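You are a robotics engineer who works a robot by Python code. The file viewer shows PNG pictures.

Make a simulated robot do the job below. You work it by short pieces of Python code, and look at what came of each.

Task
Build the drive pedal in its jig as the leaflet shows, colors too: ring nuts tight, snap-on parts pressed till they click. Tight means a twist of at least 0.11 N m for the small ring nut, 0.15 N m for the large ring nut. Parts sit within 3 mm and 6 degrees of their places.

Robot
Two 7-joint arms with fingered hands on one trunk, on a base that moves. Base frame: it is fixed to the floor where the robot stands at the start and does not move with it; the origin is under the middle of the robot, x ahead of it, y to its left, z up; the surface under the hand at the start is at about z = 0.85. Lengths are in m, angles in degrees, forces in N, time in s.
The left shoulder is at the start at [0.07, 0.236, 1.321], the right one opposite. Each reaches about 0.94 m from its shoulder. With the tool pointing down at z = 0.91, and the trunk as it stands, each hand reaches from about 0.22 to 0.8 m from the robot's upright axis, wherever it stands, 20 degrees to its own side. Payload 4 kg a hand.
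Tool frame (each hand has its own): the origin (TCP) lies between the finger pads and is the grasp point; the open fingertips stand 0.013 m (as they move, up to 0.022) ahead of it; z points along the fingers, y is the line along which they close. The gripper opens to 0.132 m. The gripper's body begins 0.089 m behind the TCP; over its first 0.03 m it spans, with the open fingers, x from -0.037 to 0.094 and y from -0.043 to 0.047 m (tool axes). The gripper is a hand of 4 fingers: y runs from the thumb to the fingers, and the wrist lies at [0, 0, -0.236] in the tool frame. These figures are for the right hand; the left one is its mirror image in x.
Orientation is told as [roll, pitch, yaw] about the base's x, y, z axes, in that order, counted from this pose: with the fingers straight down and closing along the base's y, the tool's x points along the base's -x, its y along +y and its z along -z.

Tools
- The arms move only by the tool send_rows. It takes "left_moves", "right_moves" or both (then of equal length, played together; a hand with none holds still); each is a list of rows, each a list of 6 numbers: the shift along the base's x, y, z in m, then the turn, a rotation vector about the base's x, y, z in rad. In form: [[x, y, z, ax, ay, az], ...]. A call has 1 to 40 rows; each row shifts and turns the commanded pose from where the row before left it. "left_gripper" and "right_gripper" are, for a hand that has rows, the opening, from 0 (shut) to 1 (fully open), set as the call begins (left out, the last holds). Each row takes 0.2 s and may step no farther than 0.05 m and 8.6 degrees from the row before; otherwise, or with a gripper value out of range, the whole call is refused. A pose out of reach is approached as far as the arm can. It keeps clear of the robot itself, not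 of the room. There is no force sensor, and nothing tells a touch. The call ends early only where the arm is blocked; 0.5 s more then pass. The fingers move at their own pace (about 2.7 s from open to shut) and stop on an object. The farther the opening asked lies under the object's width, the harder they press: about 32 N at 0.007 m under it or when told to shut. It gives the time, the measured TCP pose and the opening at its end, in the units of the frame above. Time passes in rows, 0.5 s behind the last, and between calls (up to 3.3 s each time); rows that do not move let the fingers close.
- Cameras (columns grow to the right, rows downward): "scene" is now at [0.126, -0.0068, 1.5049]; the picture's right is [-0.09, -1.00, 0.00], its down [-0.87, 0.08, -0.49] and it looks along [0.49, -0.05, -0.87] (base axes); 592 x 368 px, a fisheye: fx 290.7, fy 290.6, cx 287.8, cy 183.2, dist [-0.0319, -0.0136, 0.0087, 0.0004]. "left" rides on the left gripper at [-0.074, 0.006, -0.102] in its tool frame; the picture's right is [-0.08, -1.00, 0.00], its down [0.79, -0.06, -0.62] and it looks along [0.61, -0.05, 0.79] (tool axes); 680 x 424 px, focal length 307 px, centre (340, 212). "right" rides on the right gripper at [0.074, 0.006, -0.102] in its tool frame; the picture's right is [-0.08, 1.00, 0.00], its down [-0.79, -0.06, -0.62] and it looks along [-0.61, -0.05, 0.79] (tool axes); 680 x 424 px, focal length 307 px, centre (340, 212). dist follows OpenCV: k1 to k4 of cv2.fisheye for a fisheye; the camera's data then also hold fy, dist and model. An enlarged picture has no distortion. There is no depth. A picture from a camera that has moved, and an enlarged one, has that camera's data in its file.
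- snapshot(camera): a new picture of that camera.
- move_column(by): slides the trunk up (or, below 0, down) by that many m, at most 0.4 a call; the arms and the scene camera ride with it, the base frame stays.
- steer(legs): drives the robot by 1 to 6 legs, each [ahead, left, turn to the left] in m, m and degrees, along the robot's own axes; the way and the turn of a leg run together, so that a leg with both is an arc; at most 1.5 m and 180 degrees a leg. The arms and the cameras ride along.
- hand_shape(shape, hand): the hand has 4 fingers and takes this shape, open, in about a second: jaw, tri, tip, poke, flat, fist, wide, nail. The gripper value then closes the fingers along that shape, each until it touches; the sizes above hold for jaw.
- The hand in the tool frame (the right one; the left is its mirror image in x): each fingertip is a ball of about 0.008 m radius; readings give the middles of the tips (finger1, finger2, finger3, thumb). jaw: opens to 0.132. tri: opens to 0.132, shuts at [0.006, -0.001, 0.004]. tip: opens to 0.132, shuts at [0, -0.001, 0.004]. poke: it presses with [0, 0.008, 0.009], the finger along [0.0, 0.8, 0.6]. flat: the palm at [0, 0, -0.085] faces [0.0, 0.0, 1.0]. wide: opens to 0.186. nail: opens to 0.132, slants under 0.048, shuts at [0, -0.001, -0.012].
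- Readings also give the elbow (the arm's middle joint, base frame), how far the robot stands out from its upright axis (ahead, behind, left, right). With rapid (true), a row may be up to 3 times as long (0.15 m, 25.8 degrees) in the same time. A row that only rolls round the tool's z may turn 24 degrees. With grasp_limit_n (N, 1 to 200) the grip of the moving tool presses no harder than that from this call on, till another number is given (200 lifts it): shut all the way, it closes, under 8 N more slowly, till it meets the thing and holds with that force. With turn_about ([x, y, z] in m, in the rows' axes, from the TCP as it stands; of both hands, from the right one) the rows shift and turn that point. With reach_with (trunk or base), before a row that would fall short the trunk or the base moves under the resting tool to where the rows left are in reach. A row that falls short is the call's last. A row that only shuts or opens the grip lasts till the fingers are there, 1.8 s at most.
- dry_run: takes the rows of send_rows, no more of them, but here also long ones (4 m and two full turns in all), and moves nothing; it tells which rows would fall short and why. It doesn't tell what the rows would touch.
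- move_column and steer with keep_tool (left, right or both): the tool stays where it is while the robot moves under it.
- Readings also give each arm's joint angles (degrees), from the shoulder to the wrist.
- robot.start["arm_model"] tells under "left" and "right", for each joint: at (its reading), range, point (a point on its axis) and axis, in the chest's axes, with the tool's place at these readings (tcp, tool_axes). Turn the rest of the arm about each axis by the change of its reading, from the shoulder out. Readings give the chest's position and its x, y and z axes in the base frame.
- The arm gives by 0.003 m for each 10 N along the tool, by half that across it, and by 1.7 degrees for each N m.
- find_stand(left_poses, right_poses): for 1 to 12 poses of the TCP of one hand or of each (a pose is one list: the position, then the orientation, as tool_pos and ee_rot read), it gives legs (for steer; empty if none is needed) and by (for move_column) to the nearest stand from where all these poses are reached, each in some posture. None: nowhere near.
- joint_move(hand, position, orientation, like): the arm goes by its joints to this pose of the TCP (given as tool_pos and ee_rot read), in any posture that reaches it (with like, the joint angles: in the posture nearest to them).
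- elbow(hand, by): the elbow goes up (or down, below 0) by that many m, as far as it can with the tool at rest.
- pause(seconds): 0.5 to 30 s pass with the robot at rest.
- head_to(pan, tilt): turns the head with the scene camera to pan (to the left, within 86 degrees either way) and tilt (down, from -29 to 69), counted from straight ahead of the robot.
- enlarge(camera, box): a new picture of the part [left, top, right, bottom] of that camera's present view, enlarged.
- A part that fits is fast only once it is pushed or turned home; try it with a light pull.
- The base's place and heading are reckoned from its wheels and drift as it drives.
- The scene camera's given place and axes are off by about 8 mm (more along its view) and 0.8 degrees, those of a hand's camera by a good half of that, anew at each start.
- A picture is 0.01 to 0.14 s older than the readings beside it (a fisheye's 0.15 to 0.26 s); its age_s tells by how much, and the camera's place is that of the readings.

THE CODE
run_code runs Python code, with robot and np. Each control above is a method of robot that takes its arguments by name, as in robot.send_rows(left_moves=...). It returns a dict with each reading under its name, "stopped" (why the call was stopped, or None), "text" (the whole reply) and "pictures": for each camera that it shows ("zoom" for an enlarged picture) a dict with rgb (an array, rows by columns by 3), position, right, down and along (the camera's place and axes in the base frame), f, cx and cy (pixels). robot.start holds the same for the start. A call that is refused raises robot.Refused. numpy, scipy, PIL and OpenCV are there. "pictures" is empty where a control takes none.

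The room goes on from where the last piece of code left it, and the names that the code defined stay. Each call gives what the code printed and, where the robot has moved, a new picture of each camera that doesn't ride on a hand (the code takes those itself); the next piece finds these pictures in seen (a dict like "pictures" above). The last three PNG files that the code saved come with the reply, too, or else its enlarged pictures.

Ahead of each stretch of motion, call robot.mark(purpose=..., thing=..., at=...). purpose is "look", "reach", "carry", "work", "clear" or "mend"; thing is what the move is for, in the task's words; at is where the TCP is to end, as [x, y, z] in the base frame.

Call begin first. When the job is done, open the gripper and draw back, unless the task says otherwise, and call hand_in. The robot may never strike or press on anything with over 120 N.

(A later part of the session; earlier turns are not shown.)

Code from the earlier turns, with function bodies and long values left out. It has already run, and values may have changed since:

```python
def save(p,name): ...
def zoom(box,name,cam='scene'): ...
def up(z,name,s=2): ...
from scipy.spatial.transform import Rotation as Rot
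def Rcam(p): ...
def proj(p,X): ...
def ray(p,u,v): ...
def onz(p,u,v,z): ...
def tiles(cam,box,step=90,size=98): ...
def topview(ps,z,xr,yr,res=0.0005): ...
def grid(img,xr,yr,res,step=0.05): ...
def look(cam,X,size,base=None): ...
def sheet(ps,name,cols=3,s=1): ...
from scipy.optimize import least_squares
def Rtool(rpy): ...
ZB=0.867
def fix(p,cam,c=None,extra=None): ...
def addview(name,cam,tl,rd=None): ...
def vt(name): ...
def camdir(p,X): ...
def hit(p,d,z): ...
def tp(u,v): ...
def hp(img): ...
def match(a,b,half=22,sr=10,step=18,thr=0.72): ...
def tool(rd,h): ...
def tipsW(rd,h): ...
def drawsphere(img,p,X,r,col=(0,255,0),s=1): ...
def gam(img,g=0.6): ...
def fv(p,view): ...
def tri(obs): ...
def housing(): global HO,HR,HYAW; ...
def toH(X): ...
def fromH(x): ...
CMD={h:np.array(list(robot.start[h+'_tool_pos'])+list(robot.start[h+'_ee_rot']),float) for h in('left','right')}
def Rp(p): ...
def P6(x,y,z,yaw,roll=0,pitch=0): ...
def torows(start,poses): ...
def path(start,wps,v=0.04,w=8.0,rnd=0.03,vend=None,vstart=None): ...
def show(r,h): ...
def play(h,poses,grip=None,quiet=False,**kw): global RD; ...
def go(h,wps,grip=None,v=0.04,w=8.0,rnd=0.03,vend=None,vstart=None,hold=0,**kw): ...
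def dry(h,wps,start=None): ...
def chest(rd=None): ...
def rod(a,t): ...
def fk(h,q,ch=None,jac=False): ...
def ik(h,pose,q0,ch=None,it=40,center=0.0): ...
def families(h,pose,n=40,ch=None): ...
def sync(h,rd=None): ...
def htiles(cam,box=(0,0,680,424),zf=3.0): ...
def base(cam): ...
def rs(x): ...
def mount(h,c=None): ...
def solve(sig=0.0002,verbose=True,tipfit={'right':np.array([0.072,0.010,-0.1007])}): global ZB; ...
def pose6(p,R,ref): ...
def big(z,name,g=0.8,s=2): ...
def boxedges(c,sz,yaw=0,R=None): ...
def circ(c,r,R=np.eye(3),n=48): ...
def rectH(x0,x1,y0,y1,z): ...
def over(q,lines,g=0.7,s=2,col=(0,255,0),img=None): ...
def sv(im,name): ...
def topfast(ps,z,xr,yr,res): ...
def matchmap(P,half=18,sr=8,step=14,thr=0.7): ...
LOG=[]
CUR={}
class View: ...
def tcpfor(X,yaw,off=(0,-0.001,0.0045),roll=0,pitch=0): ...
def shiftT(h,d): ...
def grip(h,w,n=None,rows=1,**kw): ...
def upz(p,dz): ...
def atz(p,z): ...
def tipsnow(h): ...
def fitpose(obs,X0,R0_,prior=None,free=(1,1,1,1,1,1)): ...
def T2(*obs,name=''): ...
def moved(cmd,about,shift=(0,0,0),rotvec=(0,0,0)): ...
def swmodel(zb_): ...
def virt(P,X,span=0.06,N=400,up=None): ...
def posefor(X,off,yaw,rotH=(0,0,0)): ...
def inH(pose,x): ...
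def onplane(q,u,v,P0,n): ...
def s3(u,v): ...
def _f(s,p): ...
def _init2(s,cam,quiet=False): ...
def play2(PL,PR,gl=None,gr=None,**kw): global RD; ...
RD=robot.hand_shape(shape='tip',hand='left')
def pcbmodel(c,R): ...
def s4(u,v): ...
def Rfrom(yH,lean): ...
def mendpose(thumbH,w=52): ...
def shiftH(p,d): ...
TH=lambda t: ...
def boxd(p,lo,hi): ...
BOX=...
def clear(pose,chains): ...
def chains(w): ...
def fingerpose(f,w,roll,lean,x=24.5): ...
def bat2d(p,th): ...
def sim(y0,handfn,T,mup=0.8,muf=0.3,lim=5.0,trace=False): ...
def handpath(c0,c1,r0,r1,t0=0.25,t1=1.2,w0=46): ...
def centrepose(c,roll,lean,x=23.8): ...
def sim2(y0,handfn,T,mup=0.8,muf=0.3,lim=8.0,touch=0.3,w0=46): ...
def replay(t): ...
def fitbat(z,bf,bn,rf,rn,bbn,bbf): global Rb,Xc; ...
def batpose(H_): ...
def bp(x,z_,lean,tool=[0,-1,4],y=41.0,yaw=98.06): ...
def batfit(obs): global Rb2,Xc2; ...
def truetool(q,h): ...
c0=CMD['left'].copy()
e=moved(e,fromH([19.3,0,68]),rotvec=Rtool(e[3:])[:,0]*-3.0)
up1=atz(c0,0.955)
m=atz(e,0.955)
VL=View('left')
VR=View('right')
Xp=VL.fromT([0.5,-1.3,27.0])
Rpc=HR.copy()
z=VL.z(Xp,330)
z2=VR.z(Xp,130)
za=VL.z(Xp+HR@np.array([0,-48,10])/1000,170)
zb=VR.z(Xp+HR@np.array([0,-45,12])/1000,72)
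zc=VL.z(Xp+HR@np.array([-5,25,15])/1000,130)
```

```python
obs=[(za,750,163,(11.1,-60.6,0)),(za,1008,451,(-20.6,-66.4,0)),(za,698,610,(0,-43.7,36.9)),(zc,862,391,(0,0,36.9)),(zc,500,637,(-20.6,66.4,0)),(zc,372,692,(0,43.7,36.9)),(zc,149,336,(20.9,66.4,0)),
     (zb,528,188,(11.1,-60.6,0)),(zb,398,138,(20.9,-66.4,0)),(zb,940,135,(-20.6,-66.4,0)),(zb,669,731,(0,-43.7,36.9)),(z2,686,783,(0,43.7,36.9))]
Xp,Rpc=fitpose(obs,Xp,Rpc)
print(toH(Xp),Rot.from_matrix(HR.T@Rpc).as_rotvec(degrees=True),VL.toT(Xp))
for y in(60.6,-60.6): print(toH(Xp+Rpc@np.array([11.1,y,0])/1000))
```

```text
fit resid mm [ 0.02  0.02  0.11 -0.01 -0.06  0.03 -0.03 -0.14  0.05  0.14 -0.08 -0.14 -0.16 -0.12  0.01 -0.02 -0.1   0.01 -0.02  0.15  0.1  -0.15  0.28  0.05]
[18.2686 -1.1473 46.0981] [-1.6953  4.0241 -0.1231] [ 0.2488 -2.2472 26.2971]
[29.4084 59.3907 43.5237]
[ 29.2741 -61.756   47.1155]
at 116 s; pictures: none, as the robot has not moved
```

```python
def align(h,Vv,X,R,Xt,Rt):
    """commanded pose that brings a held thing from (X,R) to (Xt,Rt)"""
    c0=CMD[h]; rv=Rot.from_matrix(Rt@R.T).as_rotvec(degrees=True)
    return moved(c0,X-(Vv.p-c0[:3]),np.array(Xt)-X,rv)
Xt=fromH([19.3,0,28.0]); e=align('left',VL,Xp,Rpc,Xt,HR); pT=VL.toT(Xp); RT=VL.R.T@Rpc
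robot.mark(purpose='carry',thing='circuit board',at=[float(x) for x in e[:3]])
go('left',[upz(e,0.012),e],v=0.006,w=2.5,rnd=0.003)
VL=View('left'); VR=View('right')
Xp=VL.fromT(pT); Rpc=VL.R@RT; print(toH(Xp),Rot.from_matrix(HR.T@Rpc).as_rotvec(degrees=True))
pins=[circ(fromH([30.4,y,24.2]),0.0013,HR) for y in(60.5,-60.5)]
za=VL.z(Xp+HR@np.array([2,-50,8])/1000,150); zb=VR.z(Xp+HR@np.array([0,-10,15])/1000,105); zc=VL.z(Xp+HR@np.array([-5,25,15])/1000,130)
for q,n in((za,'a'),(zb,'b'),(zc,'c')): sv(over(q,pins,col=(255,0,255),img=over(q,pcbmodel(Xp,Rpc))),n+'.png')
```

```text
left t=117.4 [ 0.4418 -0.0329  0.925 ] [  7.2  -1.9 -36.8] off mm [-1.2 -0.   0.4] deg [ 0.2 -0.3  0.1] w 0.0041 stop None
view left n=103 med 0.07 e [1.48 2.82 0.02] [0.05 0.04 0.08] | true-cmd mm [-0.82 -0.73  0.38] deg [ 0.18 -0.04  0.11]
view right n=760 med 0.11 e [-0.18  1.93  0.84] [-0.07 -0.01  0.04] | true-cmd mm [ 0.87  0.81 -0.11] deg [ 0.12 -0.28  0.09]
[19.7981  0.5478 28.4733] [ 0.1759 -0.3104 -0.1035]
at 117 s; pictures: scene, a.png, b.png, c.png
```

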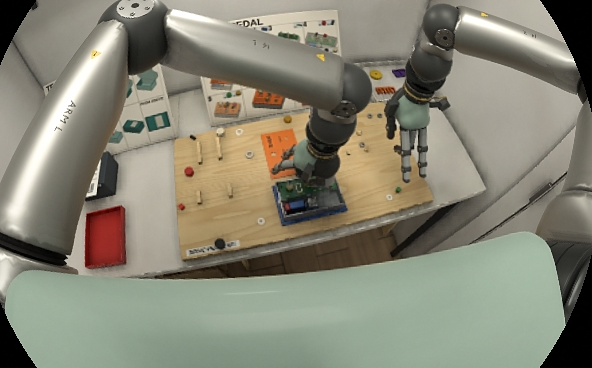

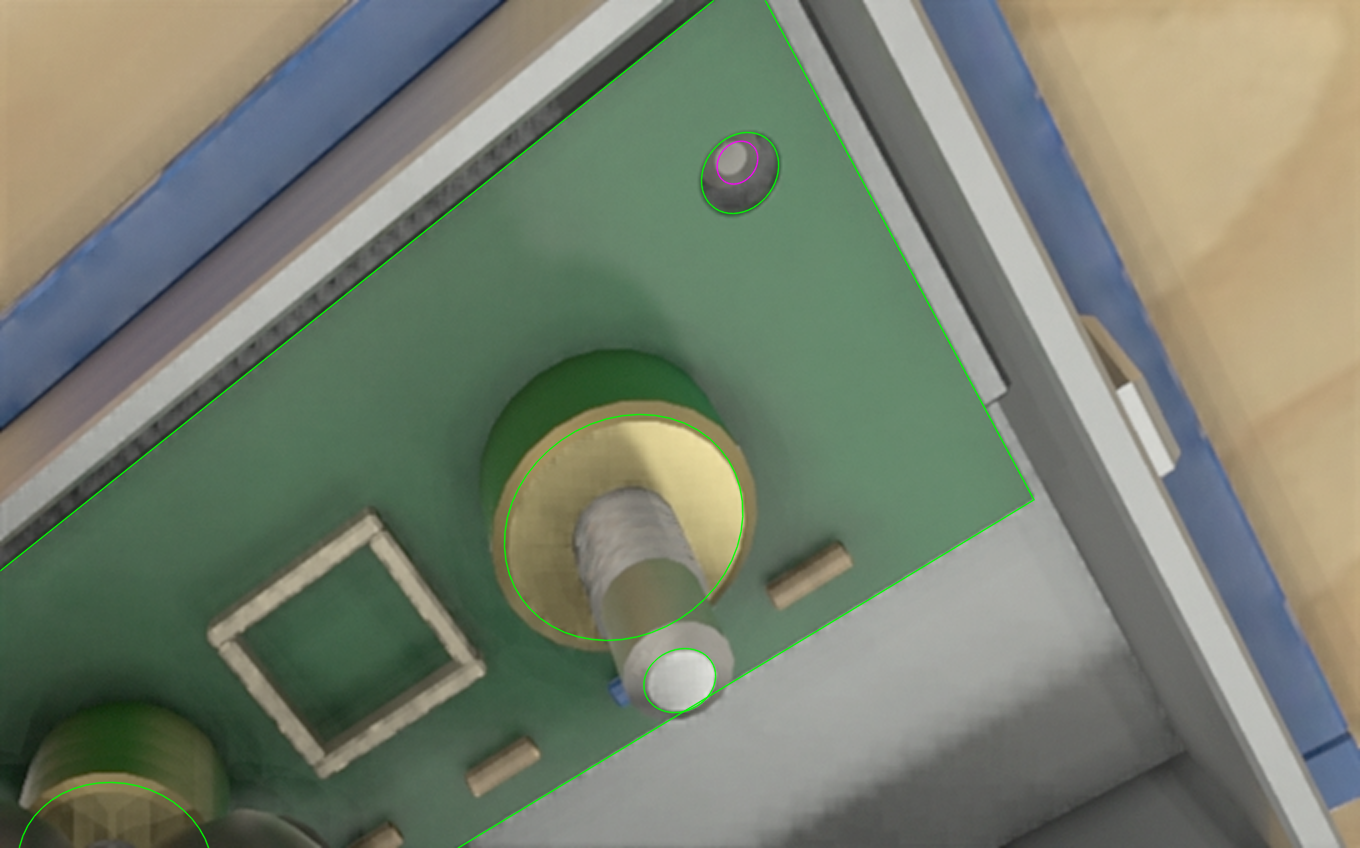

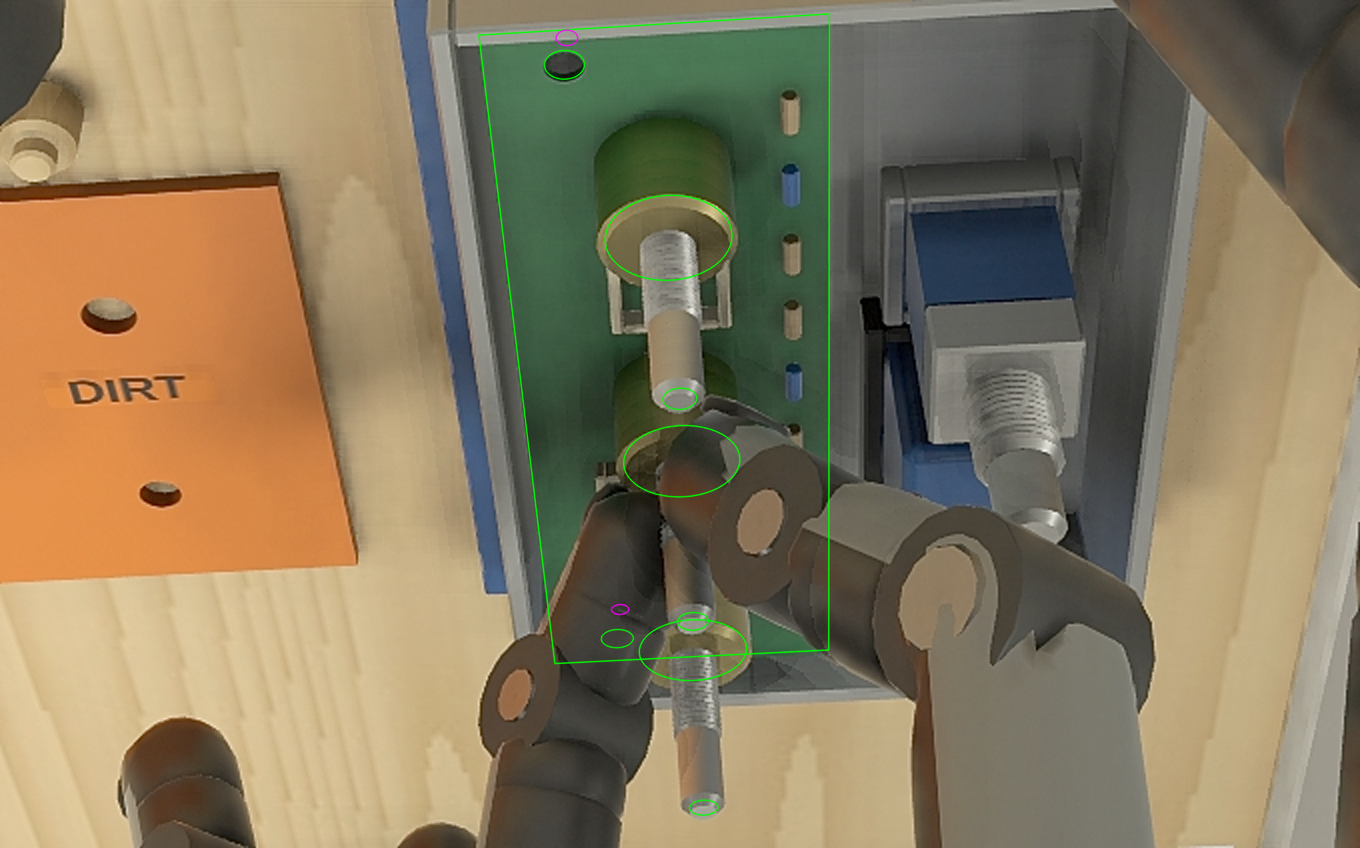

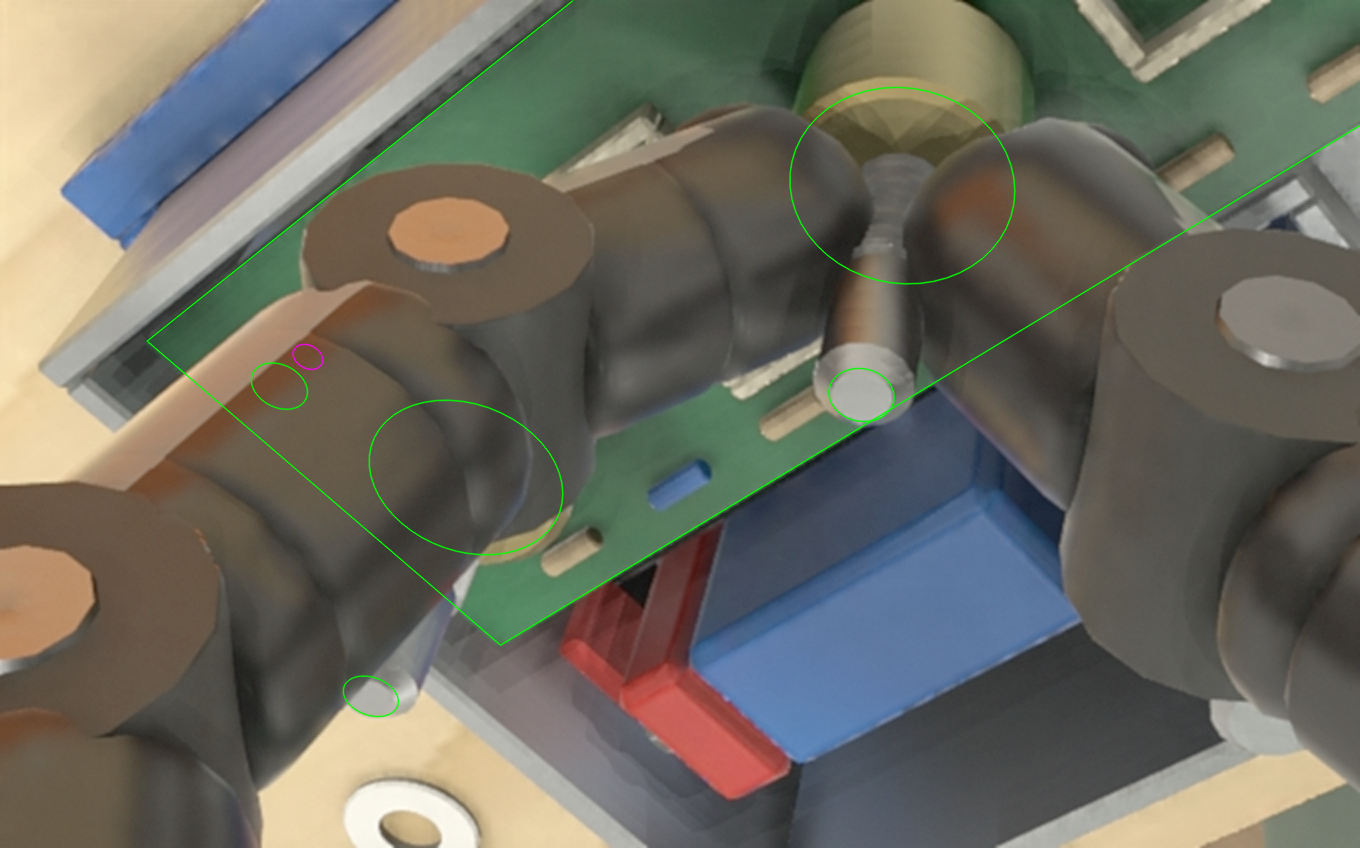

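```python
c0=CMD['left'].copy(); e=shiftH(c0,[-0.15,-0.45,-10.0])
robot.mark(purpose='carry',thing='circuit board',at=[float(x) for x in e[:3]])
play('left',[shiftH(c0,[-0.15,-0.45,-d]) for d in(1.5,3.5,5.5,7.8,10.0)])
VL=View('left'); VR=View('right')
Xp=VL.fromT(pT); Rpc=VL.R@RT; print(toH(Xp),Rot.from_matrix(HR.T@Rpc).as_rotvec(degrees=True))
Xs=fromH([19.6,0.05,19.3])
za=VL.z(Xs+HR@np.array([2,-50,8])/1000,150); zb=VR.z(Xs+HR@np.array([0,-10,15])/1000,105); zc=VL.z(Xs+HR@np.array([-5,25,15])/1000,130)
for q,n in((za,'a'),(zb,'b'),(zc,'c')): sv(over(q,pins,col=(255,0,255),img=over(q,pcbmodel(Xs,HR))),n+'.png')
```

```text
left t=118.8 [ 0.4415 -0.033   0.9149] [  7.2  -1.9 -36.8] off mm [-1.4  0.4  0.3] deg [ 0.2 -0.3  0.1] w 0.0037 stop None
view left n=53 med 0.33 e [-0.46  2.57 -1.85] [-0.35  0.05  0.21] | true-cmd mm [-2.71 -1.7  -2.21] deg [-0.12 -0.36  0.22]
view right n=736 med 0.10 e [-0.22  1.86  0.86] [-0.07 -0.01  0.05] | true-cmd mm [0.37 1.02 0.2 ] deg [ 0.1  -0.27  0.09]
[17.6482 -0.8018 15.8798] [-0.2691 -0.3285  0.0045]
at 119 s; pictures: scene, a.png, b.png, c.png
```

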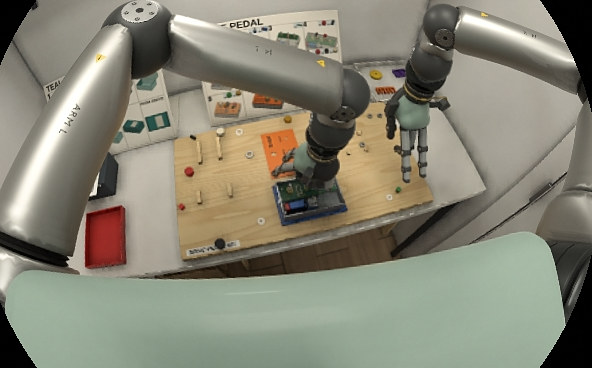

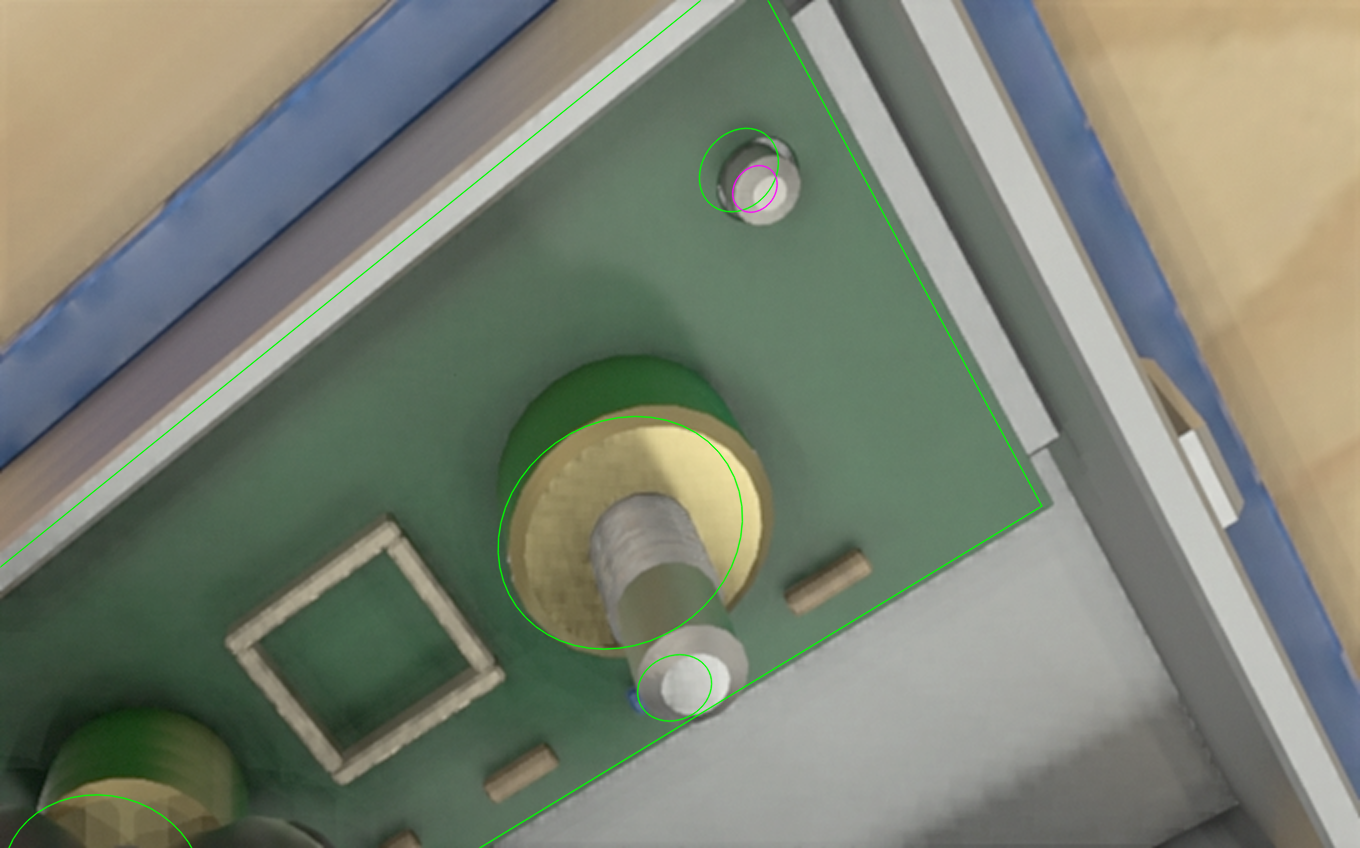

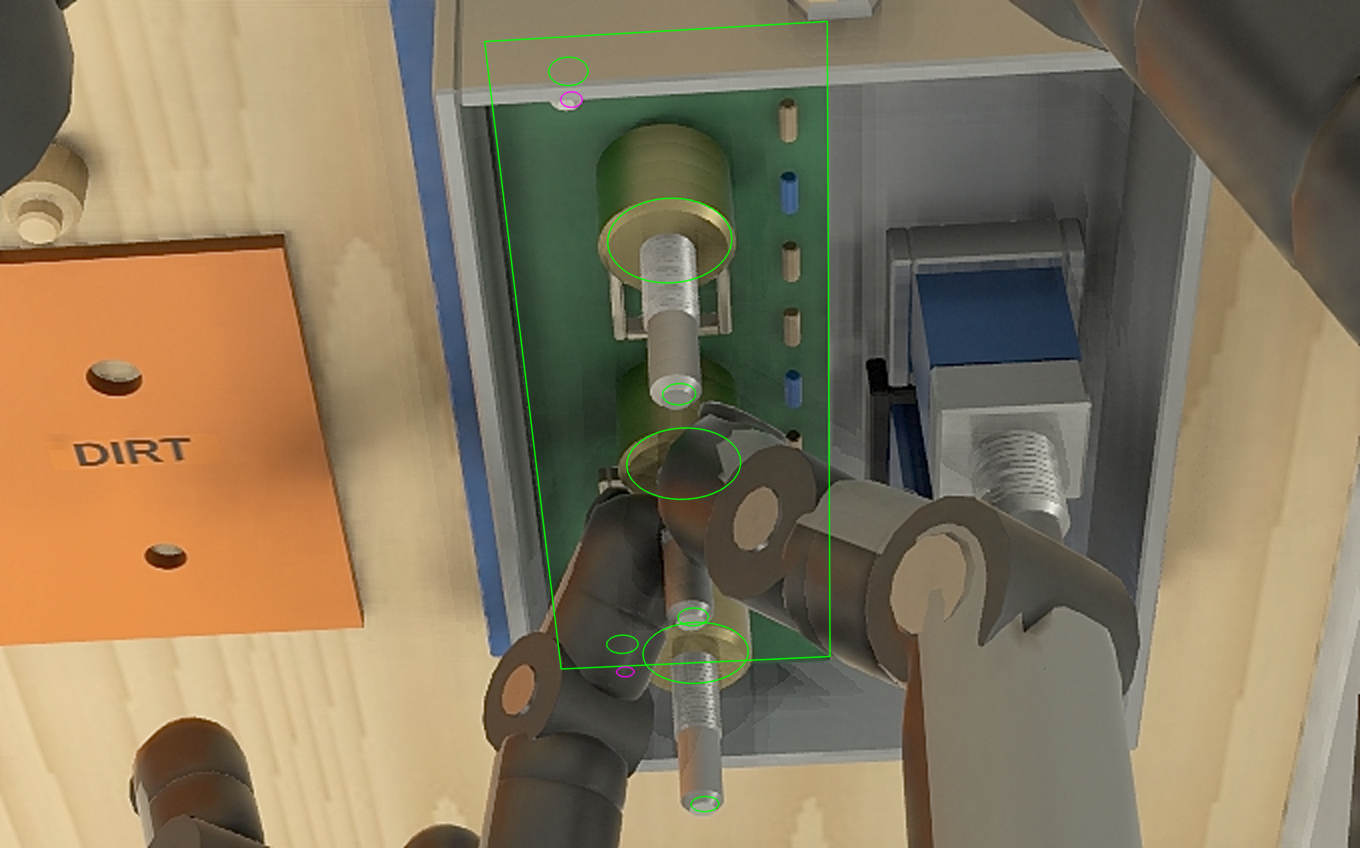

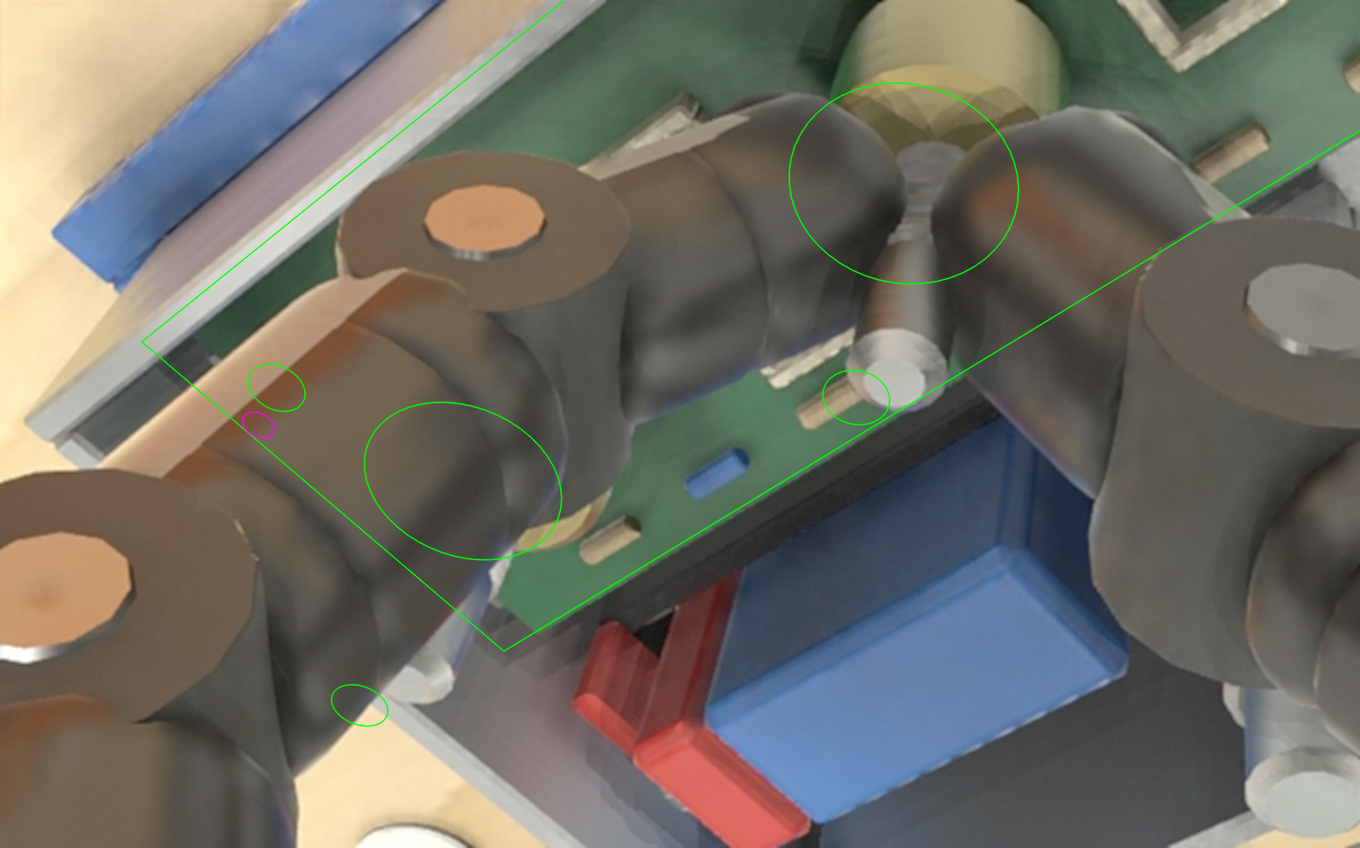

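```python
LASTOFF={'left':np.array([-0.8,-0.7,0.3])/1000,'right':np.array([1.0,0.5,0.1])/1000}
def _init(s,cam,quiet=False):
    s.cam=cam; s.base=base(cam); s.rd=RD; s.e=np.zeros(6)
    s.t=htiles(cam,zf=1.9) if cam!='scene' else tiles('scene',[165,100,435,255],step=110,size=150)
    starts=[np.zeros(6)]
    if cam!='scene':
        p0,R0_=truetool(fix(s.t[0],cam),cam); e0=np.r_[CMD[cam][:3]+LASTOFF[cam]-p0,0,0,0]
        if np.linalg.norm(e0[:3])<0.02: starts=[e0*[1,1,0.5,0,0,0],e0,np.zeros(6),e0*0.5]
    best=None
    for st in starts:
        s.e=st.copy(); s.n=0; s.med=1
        for it in range(4):
            d,X=matchmap([s.f(p) for p in s.t],sr=8 if it==0 else 4); s.n=len(d)
            if s.n<8: break
            ep=s.e.copy(); pr=starts[0]
            def res(e,det=False):
                r=(hit(fix(s.t[0],cam,extra=e),d,ZB)-X)[:,:2]
                if det: return np.median(np.linalg.norm(r,axis=1))
                q=r.ravel()/0.00015; return np.r_[min(1,np.sqrt(40/len(d)))*np.sign(q)*np.sqrt(2*(np.sqrt(1+q*q)-1)),(e-pr)/np.array([.001]*3+[.0015]*3)]
            s.e=least_squares(res,s.e,x_scale=1e-3).x; s.med=res(s.e,True)
            if abs((s.e-ep)[:3]).max()<0.0005: break
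        if best is None or s.n/max(s.med,6e-5)>best[0]: best=(s.n/max(s.med,6e-5),s.e.copy(),s.n,s.med)
        if s.n>=60 and s.med<0.00014: break
    _,s.e,s.n,s.med=best
    msg='view %s n=%d med %.2f'%(cam,s.n,s.med*1000)
    if cam!='scene':
        s.p,s.R=truetool(s.f(s.t[0]),cam); s.cmd=CMD[cam].copy(); s.pose=pose6(s.p,s.R,s.cmd); s.off=s.pose-s.cmd
        msg+=' | true-cmd mm %s deg %s'%(np.round(s.off[:3]*1000,2),np.round(s.off[3:],2)); LOG.append((cam,s.cmd,s.pose,s.e,s.n,RD[cam+'_tool_pos']))
    CUR[cam]=s
    if not quiet: print(msg)
VL=View('left'); print(toH(VL.fromT(pT)))
c0=CMD['left'].copy(); e=upz(c0,-0.008)
robot.mark(purpose='work',thing='circuit board',at=[float(x) for x in e[:3]])
play('left',[upz(c0,-0.004),e])
VL=View('left'); VR=View('right'); print(toH(VL.fromT(pT)))
za=VL.z(Xs+HR@np.array([2,-50,8])/1000,150); zb=VR.z(Xs+HR@np.array([0,-10,15])/1000,105)
for q,n in((za,'a'),(zb,'b')): sv(over(q,pins,col=(255,0,255),img=over(q,pcbmodel(Xs,HR))),n+'.png')
```

```text
view left n=87 med 0.06 | true-cmd mm [-0.56 -0.64  1.65] deg [ 0.1  -0.1   0.09]
[19.9209  0.1031 19.7426]
left t=119.4 [ 0.4428 -0.034   0.9161] [  7.3  -2.1 -36.7] off mm [-0.1 -0.6  9.5] deg [ 0.3 -0.5  0.2] w 0.005 stop None
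view left n=94 med 0.07 | true-cmd mm [-0.69 -0.81  8.83] deg [ 0.31 -0.29  0.16]
view right n=743 med 0.09 | true-cmd mm [-0.25  1.36  0.56] deg [ 0.07 -0.24  0.08]
[19.8992 -0.038  18.926 ]
at 119 s; pictures: scene, a.png, b.png
```

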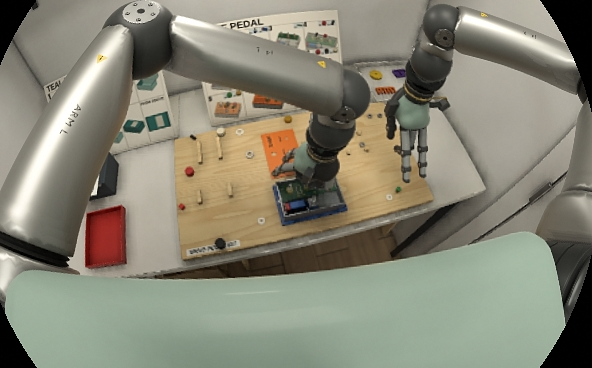

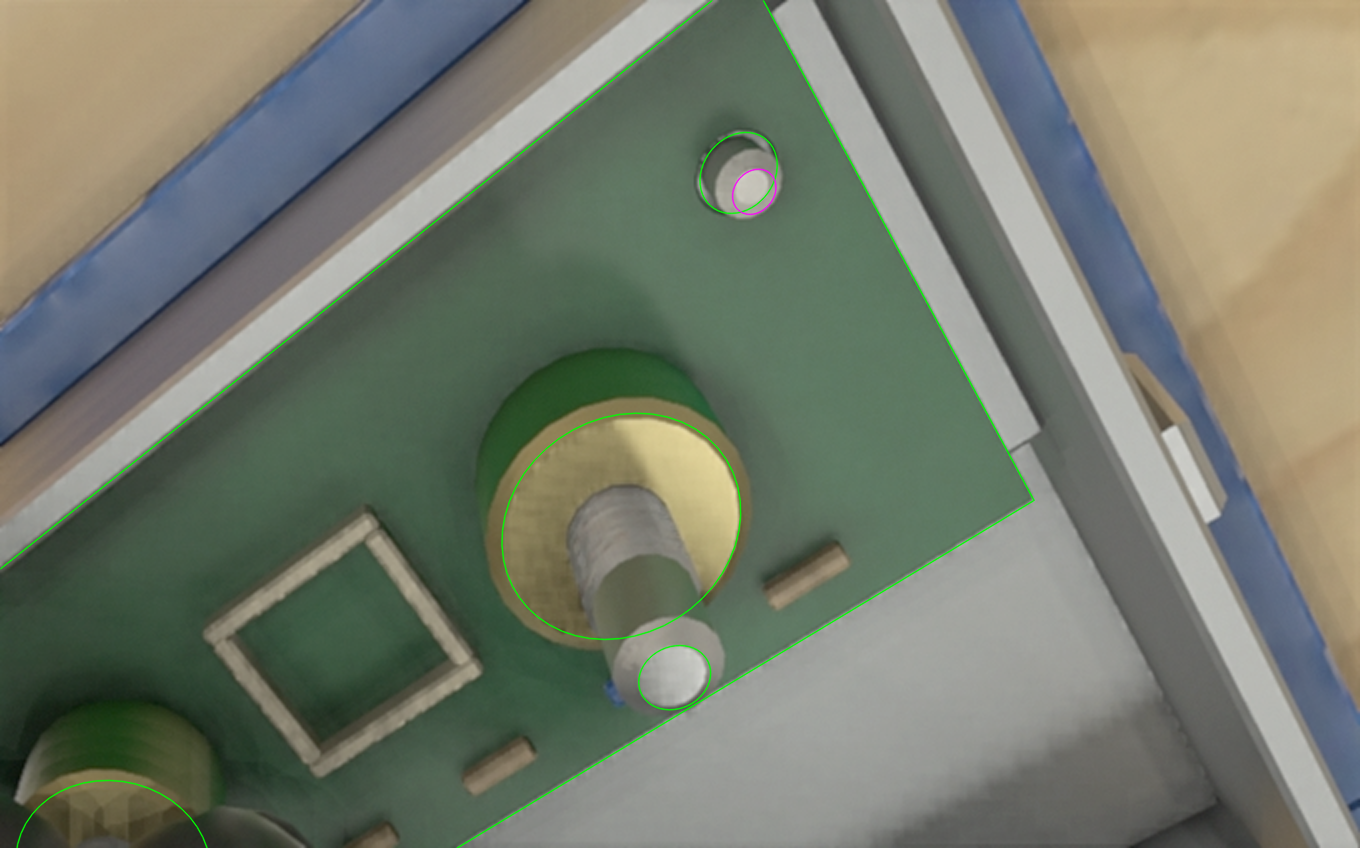

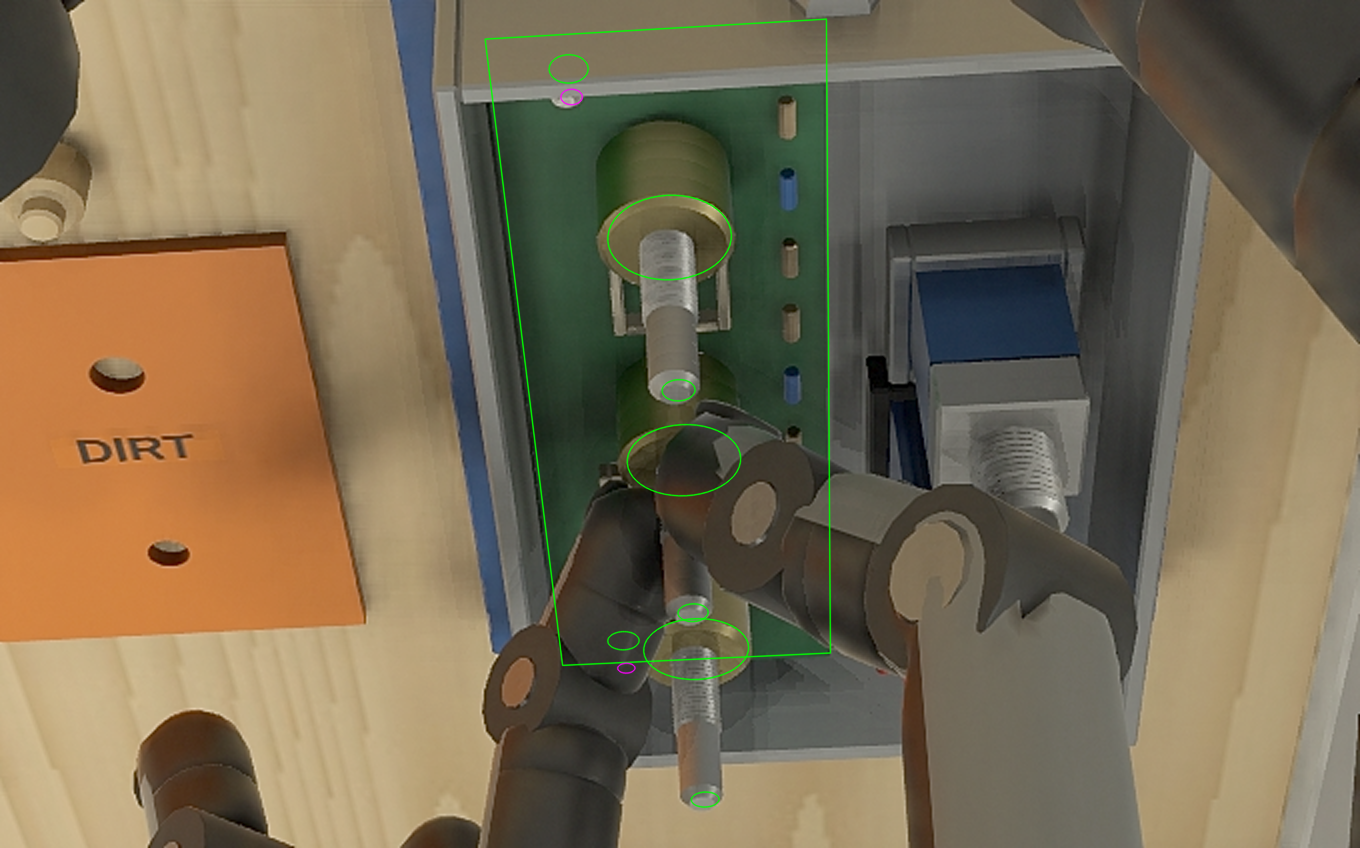

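```python
VS=View('scene')
ps=[]
for X in([0.65,0.28,ZB+0.003],[0.426,0.279,ZB+0.005]):
    for v in (VS,VR):
        q=v.z(np.array(X),90 if v is VS else 72); ps.append(virt([q],X,0.06,400))
    for n in('L0','L1'): ps.append(virt(n,X,0.06,400))
im=np.vstack([np.hstack([gam(p['rgb'],0.6) for p in ps[i*4:i*4+4]]) for i in range(2)]); sv(im,'a.png')
print([np.round(p['position'],3) for p in ps])
```

```text
view scene n=1410 med 0.12
[array([0.126, 0.048, 1.503]), array([ 0.48 , -0.302,  1.111]), array([0.558, 0.224, 1.21 ]), array([0.566, 0.278, 1.21 ]), array([0.126, 0.048, 1.503]), array([ 0.48 , -0.302,  1.111]), array([0.558, 0.224, 1.21 ]), array([0.566, 0.278, 1.21 ])]
at 119 s; pictures: a.png
```

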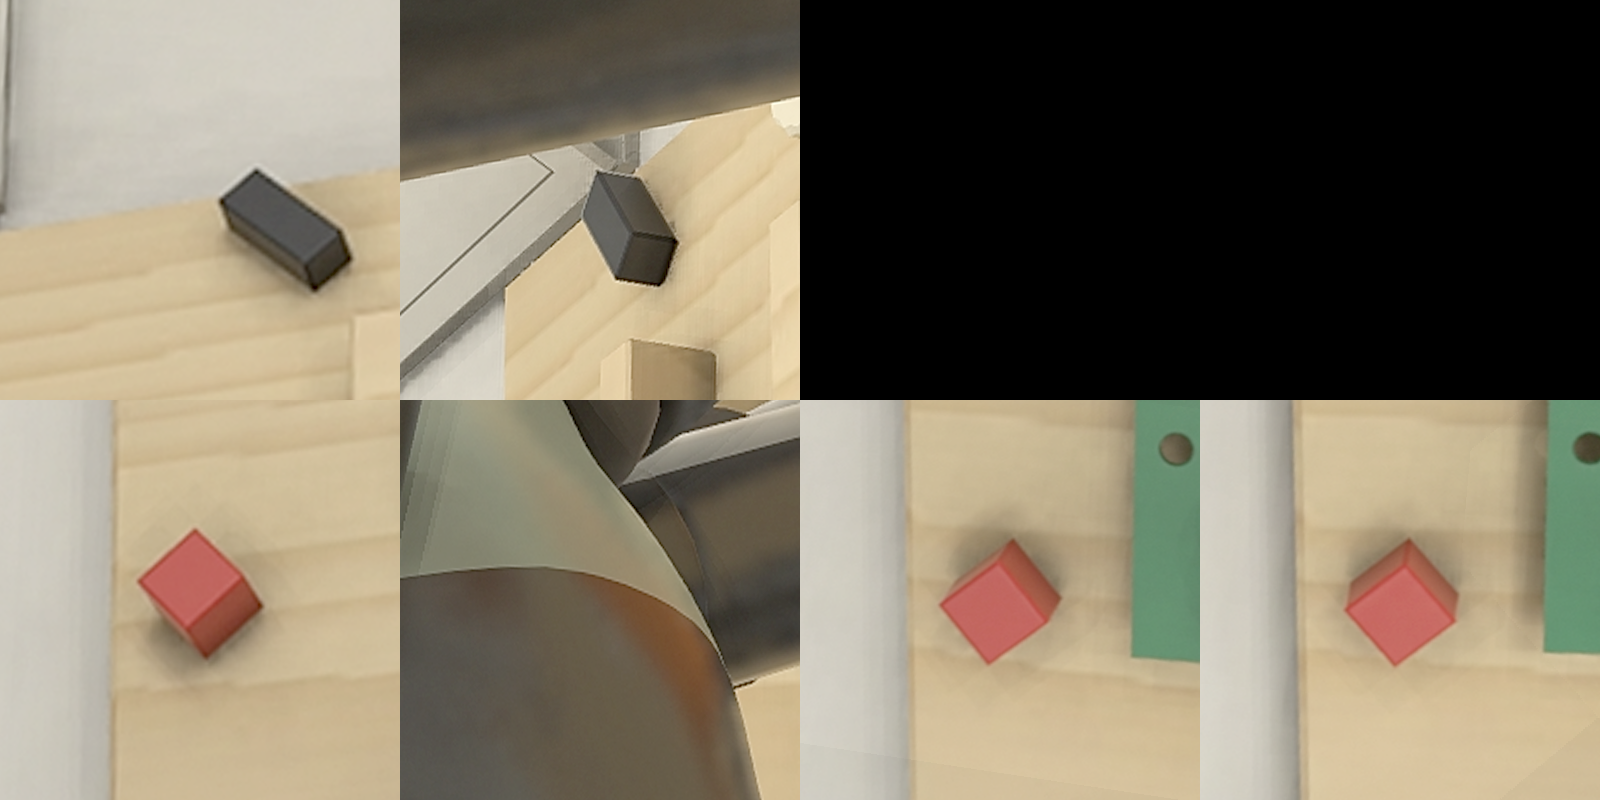

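```python
Xch=tri([(ps[0],288,228),(ps[1],228,228)])[0]; print(Xch)
pa=virt([VS.z(Xch,90)],Xch,0.045,680); pb=virt([VR.z(Xch,72)],Xch,0.045,680)
Xcu=np.array([0.426,0.279,ZB+0.005])
pc_=virt([VS.z(Xcu,90)],Xcu,0.03,680); pd=virt('L1',Xcu,0.03,680)
sv(np.hstack([gam(pa['rgb'],0.45),gam(pb['rgb'],0.45)]),'a.png'); sv(np.hstack([gam(pc_['rgb'],0.9),gam(pd['rgb'],0.9)]),'b.png')
```

```text
[0.6422 0.2649 0.8748]
at 119 s; pictures: a.png, b.png
```

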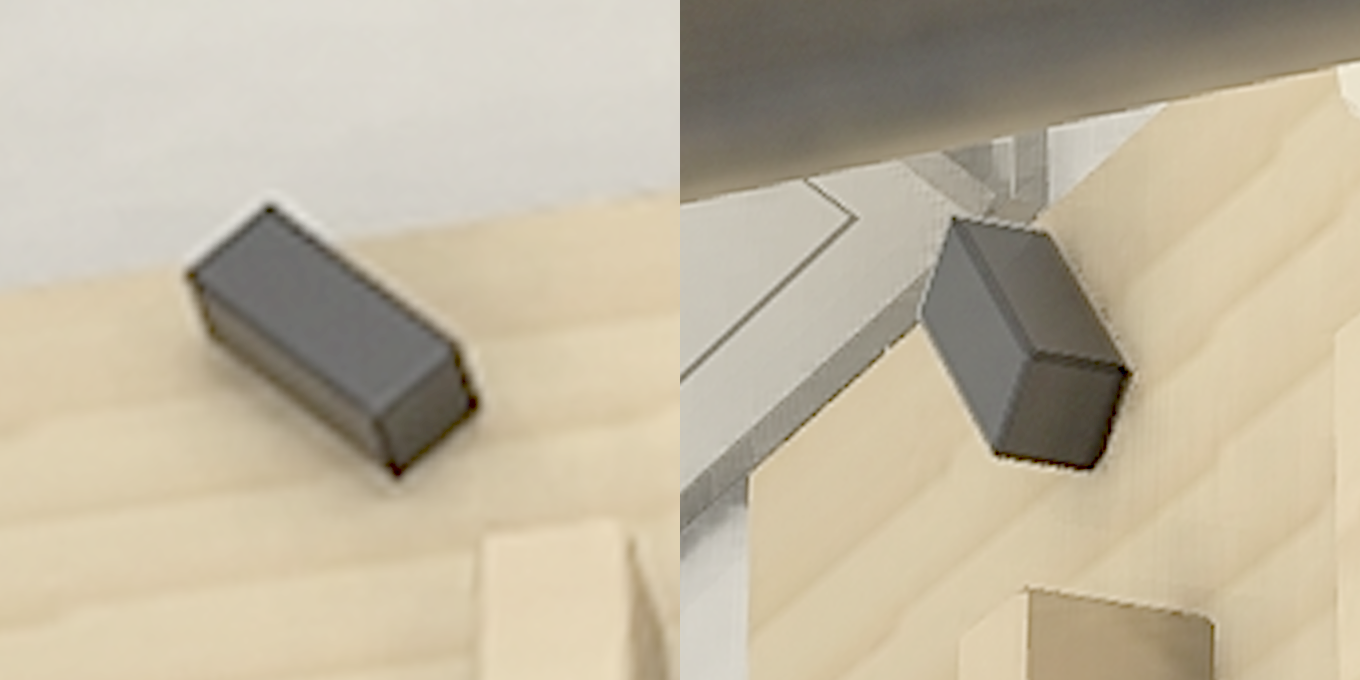

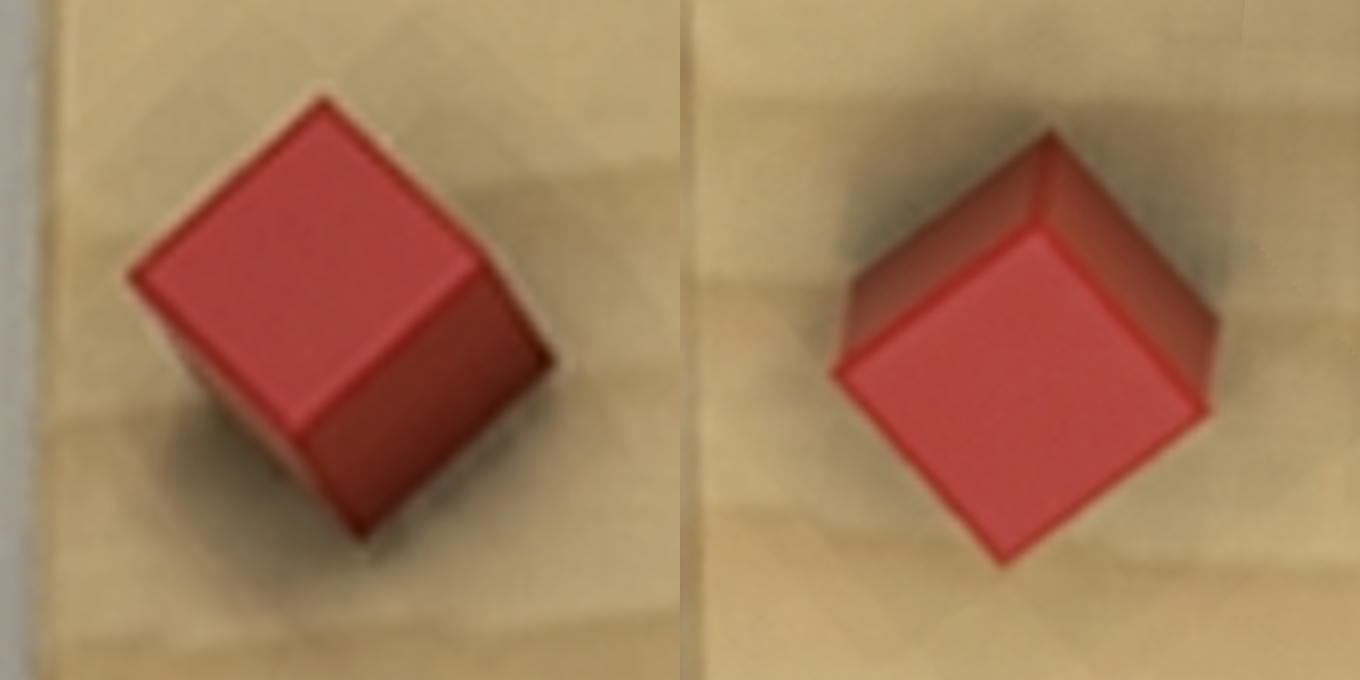

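```python
def fitbox(obs,x0,zb=None,fixsz=None):
    """upright box on the height zb; obs: (picture,u,v in 1x px,(sx,sy,top)); x=(X,Y,yaw,L,W,Hh)"""
    zb=ZB if zb is None else zb
    def P(x,s):
        sz=x[3:] if fixsz is None else fixsz
        R=Rot.from_euler('z',x[2],degrees=True).as_matrix(); return np.array([x[0],x[1],zb])+R@np.array([s[0]*sz[0]/2,s[1]*sz[1]/2,s[2]*sz[2]])/1000
    def res(x):
        return np.concatenate([(proj(q,P(x,s))[0]-[u,v])*((P(x,s)-q['position'])@q['along'])/q['f']*1000 for q,u,v,s in obs])
    s=least_squares(res,np.array(x0,float),x_scale=[1e-3,1e-3,1,1,1,1][:len(x0)]); print(np.round(s.x,4),'res',np.round(s.fun,2)); return s.x
chip=fitbox([(pa,270,202,(1,-1,1)),(pa,187,273,(1,1,1)),(pa,377,420,(-1,1,1)),(pa,458,346,(-1,-1,1)),(pa,480,405,(-1,-1,0)),(pa,397,478,(-1,1,0)),(pa,210,335,(1,1,0)),
  (pb,275,216,(1,-1,1)),(pb,240,313,(1,1,1)),(pb,315,457,(-1,1,1)),(pb,354,356,(-1,-1,1)),(pb,452,371,(-1,-1,0)),(pb,414,471,(-1,1,0)),(pb,368,231,(1,-1,0))],[0.642,0.265,50,19,7.5,7])
cube=fitbox([(pc_,325,92,(1,-1,1)),(pc_,125,276,(1,1,1)),(pc_,297,443,(-1,1,1)),(pc_,490,259,(-1,-1,1)),(pc_,557,360,(-1,-1,0)),(pc_,363,545,(-1,1,0)),
  (pd,360,220,(1,-1,1)),(pd,150,374,(1,1,1)),(pd,323,570,(-1,1,1)),(pd,534,410,(-1,-1,1)),(pd,372,126,(1,-1,0)),(pd,541,321,(-1,-1,0)),(pd,171,286,(1,1,0))],[0.426,0.279,50,11,11,11])
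for uv in[(485,537),(622,518)]: print(onz(pa,*uv,ZB+0.0137))
print(tri([(pa,622,518),(pb,348,590)]), tri([(pa,485,537),(pb,281,645)]))
```

```text
[ 0.6426  0.2658 48.9165 19.551   7.4916  7.3689] res [-0.19  0.16 -0.22 -0.03 -0.33 -0.23 -0.13  0.06 -0.01  0.79 -0.04  0.54 -0.06  0.48  0.07 -0.21  0.16 -0.19  0.22 -0.39 -0.05 -0.27  0.28 -0.14  0.47 -0.23
  0.59 -0.06]
[ 0.4263  0.2786 48.4541 11.6174 11.8315 11.674 ] res [-0.08  0.32  0.06  0.22 -0.29 -0.14 -0.07 -0.12  0.2   0.5   0.15  0.33 -0.06 -0.09  0.04  0.15  0.06 -0.08 -0.1   0.08  0.1  -0.22  0.06 -0.49  0.08 -0.41]
[0.6179 0.2498 0.8839]
[0.6192 0.2409 0.8839]
(array([0.6194, 0.241 , 0.8833]), np.float64(0.0001527328952327235)) (array([0.6174, 0.2496, 0.8841]), np.float64(0.00023277366004107198))
at 119 s; pictures: none, as the robot has not moved
```

```python
BOX['pcb']=((-1,-66.4,17.7),(40.5,66.4,19.3)); BOX['bat']=((-28.2,18.5,4.7),(-11.6,63,30.3))
BOX['frC']=((8.2,16.2,19.3),(31.6,27.6,22.1)); BOX['frQ']=((12.3,-29.6,19.3),(27.4,-14.2,22.1))
BOX['comp']=((3,-55,19.3),(5.2,55,21.3))
CYL={'pot%d'%i:(19.6,y,8.25,19.3,32.6) for i,y in enumerate((43.7,0,-43.7))}; CYL.update({'sh%d'%i:(19.6,y,3.5,32,56.2) for i,y in enumerate((43.7,0,-43.7))})
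def clear(pose,ch,lim=6):
    out={}
    for c in ch:
        for (a,ra),(b_,rb) in zip(c[:-1],c[1:]):
            t=np.linspace(0,1,14)[:,None]; p=inH(pose,a)*(1-t)+inH(pose,b_)*t; r=ra+(rb-ra)*t[:,0]
            for k,(lo,hi) in BOX.items(): out[k]=min(out.get(k,99),(boxd(p,lo,hi)-r).min())
            for k,(x,y,R_,z0,z1_) in CYL.items():
                dr=np.maximum(np.hypot(p[:,0]-x,p[:,1]-y)-R_,0); dz=np.maximum(np.maximum(z0-p[:,2],p[:,2]-z1_),0)
                out[k]=min(out.get(k,99),(np.hypot(dr,dz)-r).min())
    return {k:float(round(v,1)) for k,v in out.items() if v<lim}
# part's bottom centre in the tool: (0,-1,12.8)
for name,y,w in(('chip',21.9,20.5),('cube',-21.9,13)):
  for yaw in(-81.94,98.06):
    for lean in(0,-5,-10,-15,-20):
        for zb_ in np.arange(20,40,0.5):
            p=posefor(fromH([19.9,y,zb_]),[0,-1,12.8],yaw,[0,lean,0]); c=clear(p,chains(w),0.0); c.pop('comp',0)
            if not c: break
        print(name,yaw,lean,'bottom centre',zb_,clear(p,chains(w),1.5))
sc=VS.f(VS.base)
for n,X in dict(a=[0.72,0.33,0.85],b=[0.72,0.2,0.9]).items(): pass
q=VS.z(np.array([0.70,0.33,0.88]),130); big(q,'a.png',0.9)
```

```text
chip -81.94 0 bottom centre 33.5 {'wallF': 0.0}
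chip -81.94 -5 bottom centre 31.5 {'wallF': 0.1}
chip -81.94 -10 bottom centre 29.5 {'wallF': 0.3}
chip -81.94 -15 bottom centre 30.0 {'bat': 0.2}
chip -81.94 -20 bottom centre 32.5 {'bat': 0.1}
chip 98.06 0 bottom centre 35.0 {'wallF': 0.3}
chip 98.06 -5 bottom centre 33.0 {'wallF': 0.3}
chip 98.06 -10 bottom centre 31.0 {'wallF': 0.4}
chip 98.06 -15 bottom centre 30.5 {'bat': 0.0}
chip 98.06 -20 bottom centre 33.5 {'bat': 0.3}
cube -81.94 0 bottom centre 30.5 {'wallF': 0.1}
cube -81.94 -5 bottom centre 28.5 {'wallF': 0.4}
cube -81.94 -10 bottom centre 25.5 {'wallF': 0.2, 'comp': 0.6}
cube -81.94 -15 bottom centre 24.5 {'wallF': 1.4, 'pcb': 0.1, 'comp': -1.9}
cube -81.94 -20 bottom centre 26.0 {'pcb': 0.0, 'comp': -1.9}
cube 98.06 0 bottom centre 32.5 {'wallF': 0.1}
cube 98.06 -5 bottom centre 30.5 {'wallF': 0.3}
cube 98.06 -10 bottom centre 27.5 {'wallF': 0.1}
cube 98.06 -15 bottom centre 23.5 {'wallF': 0.2, 'pcb': 0.1, 'comp': -1.9}
cube 98.06 -20 bottom centre 25.0 {'pcb': 0.1, 'comp': -1.9}
at 119 s; pictures: a.png
```

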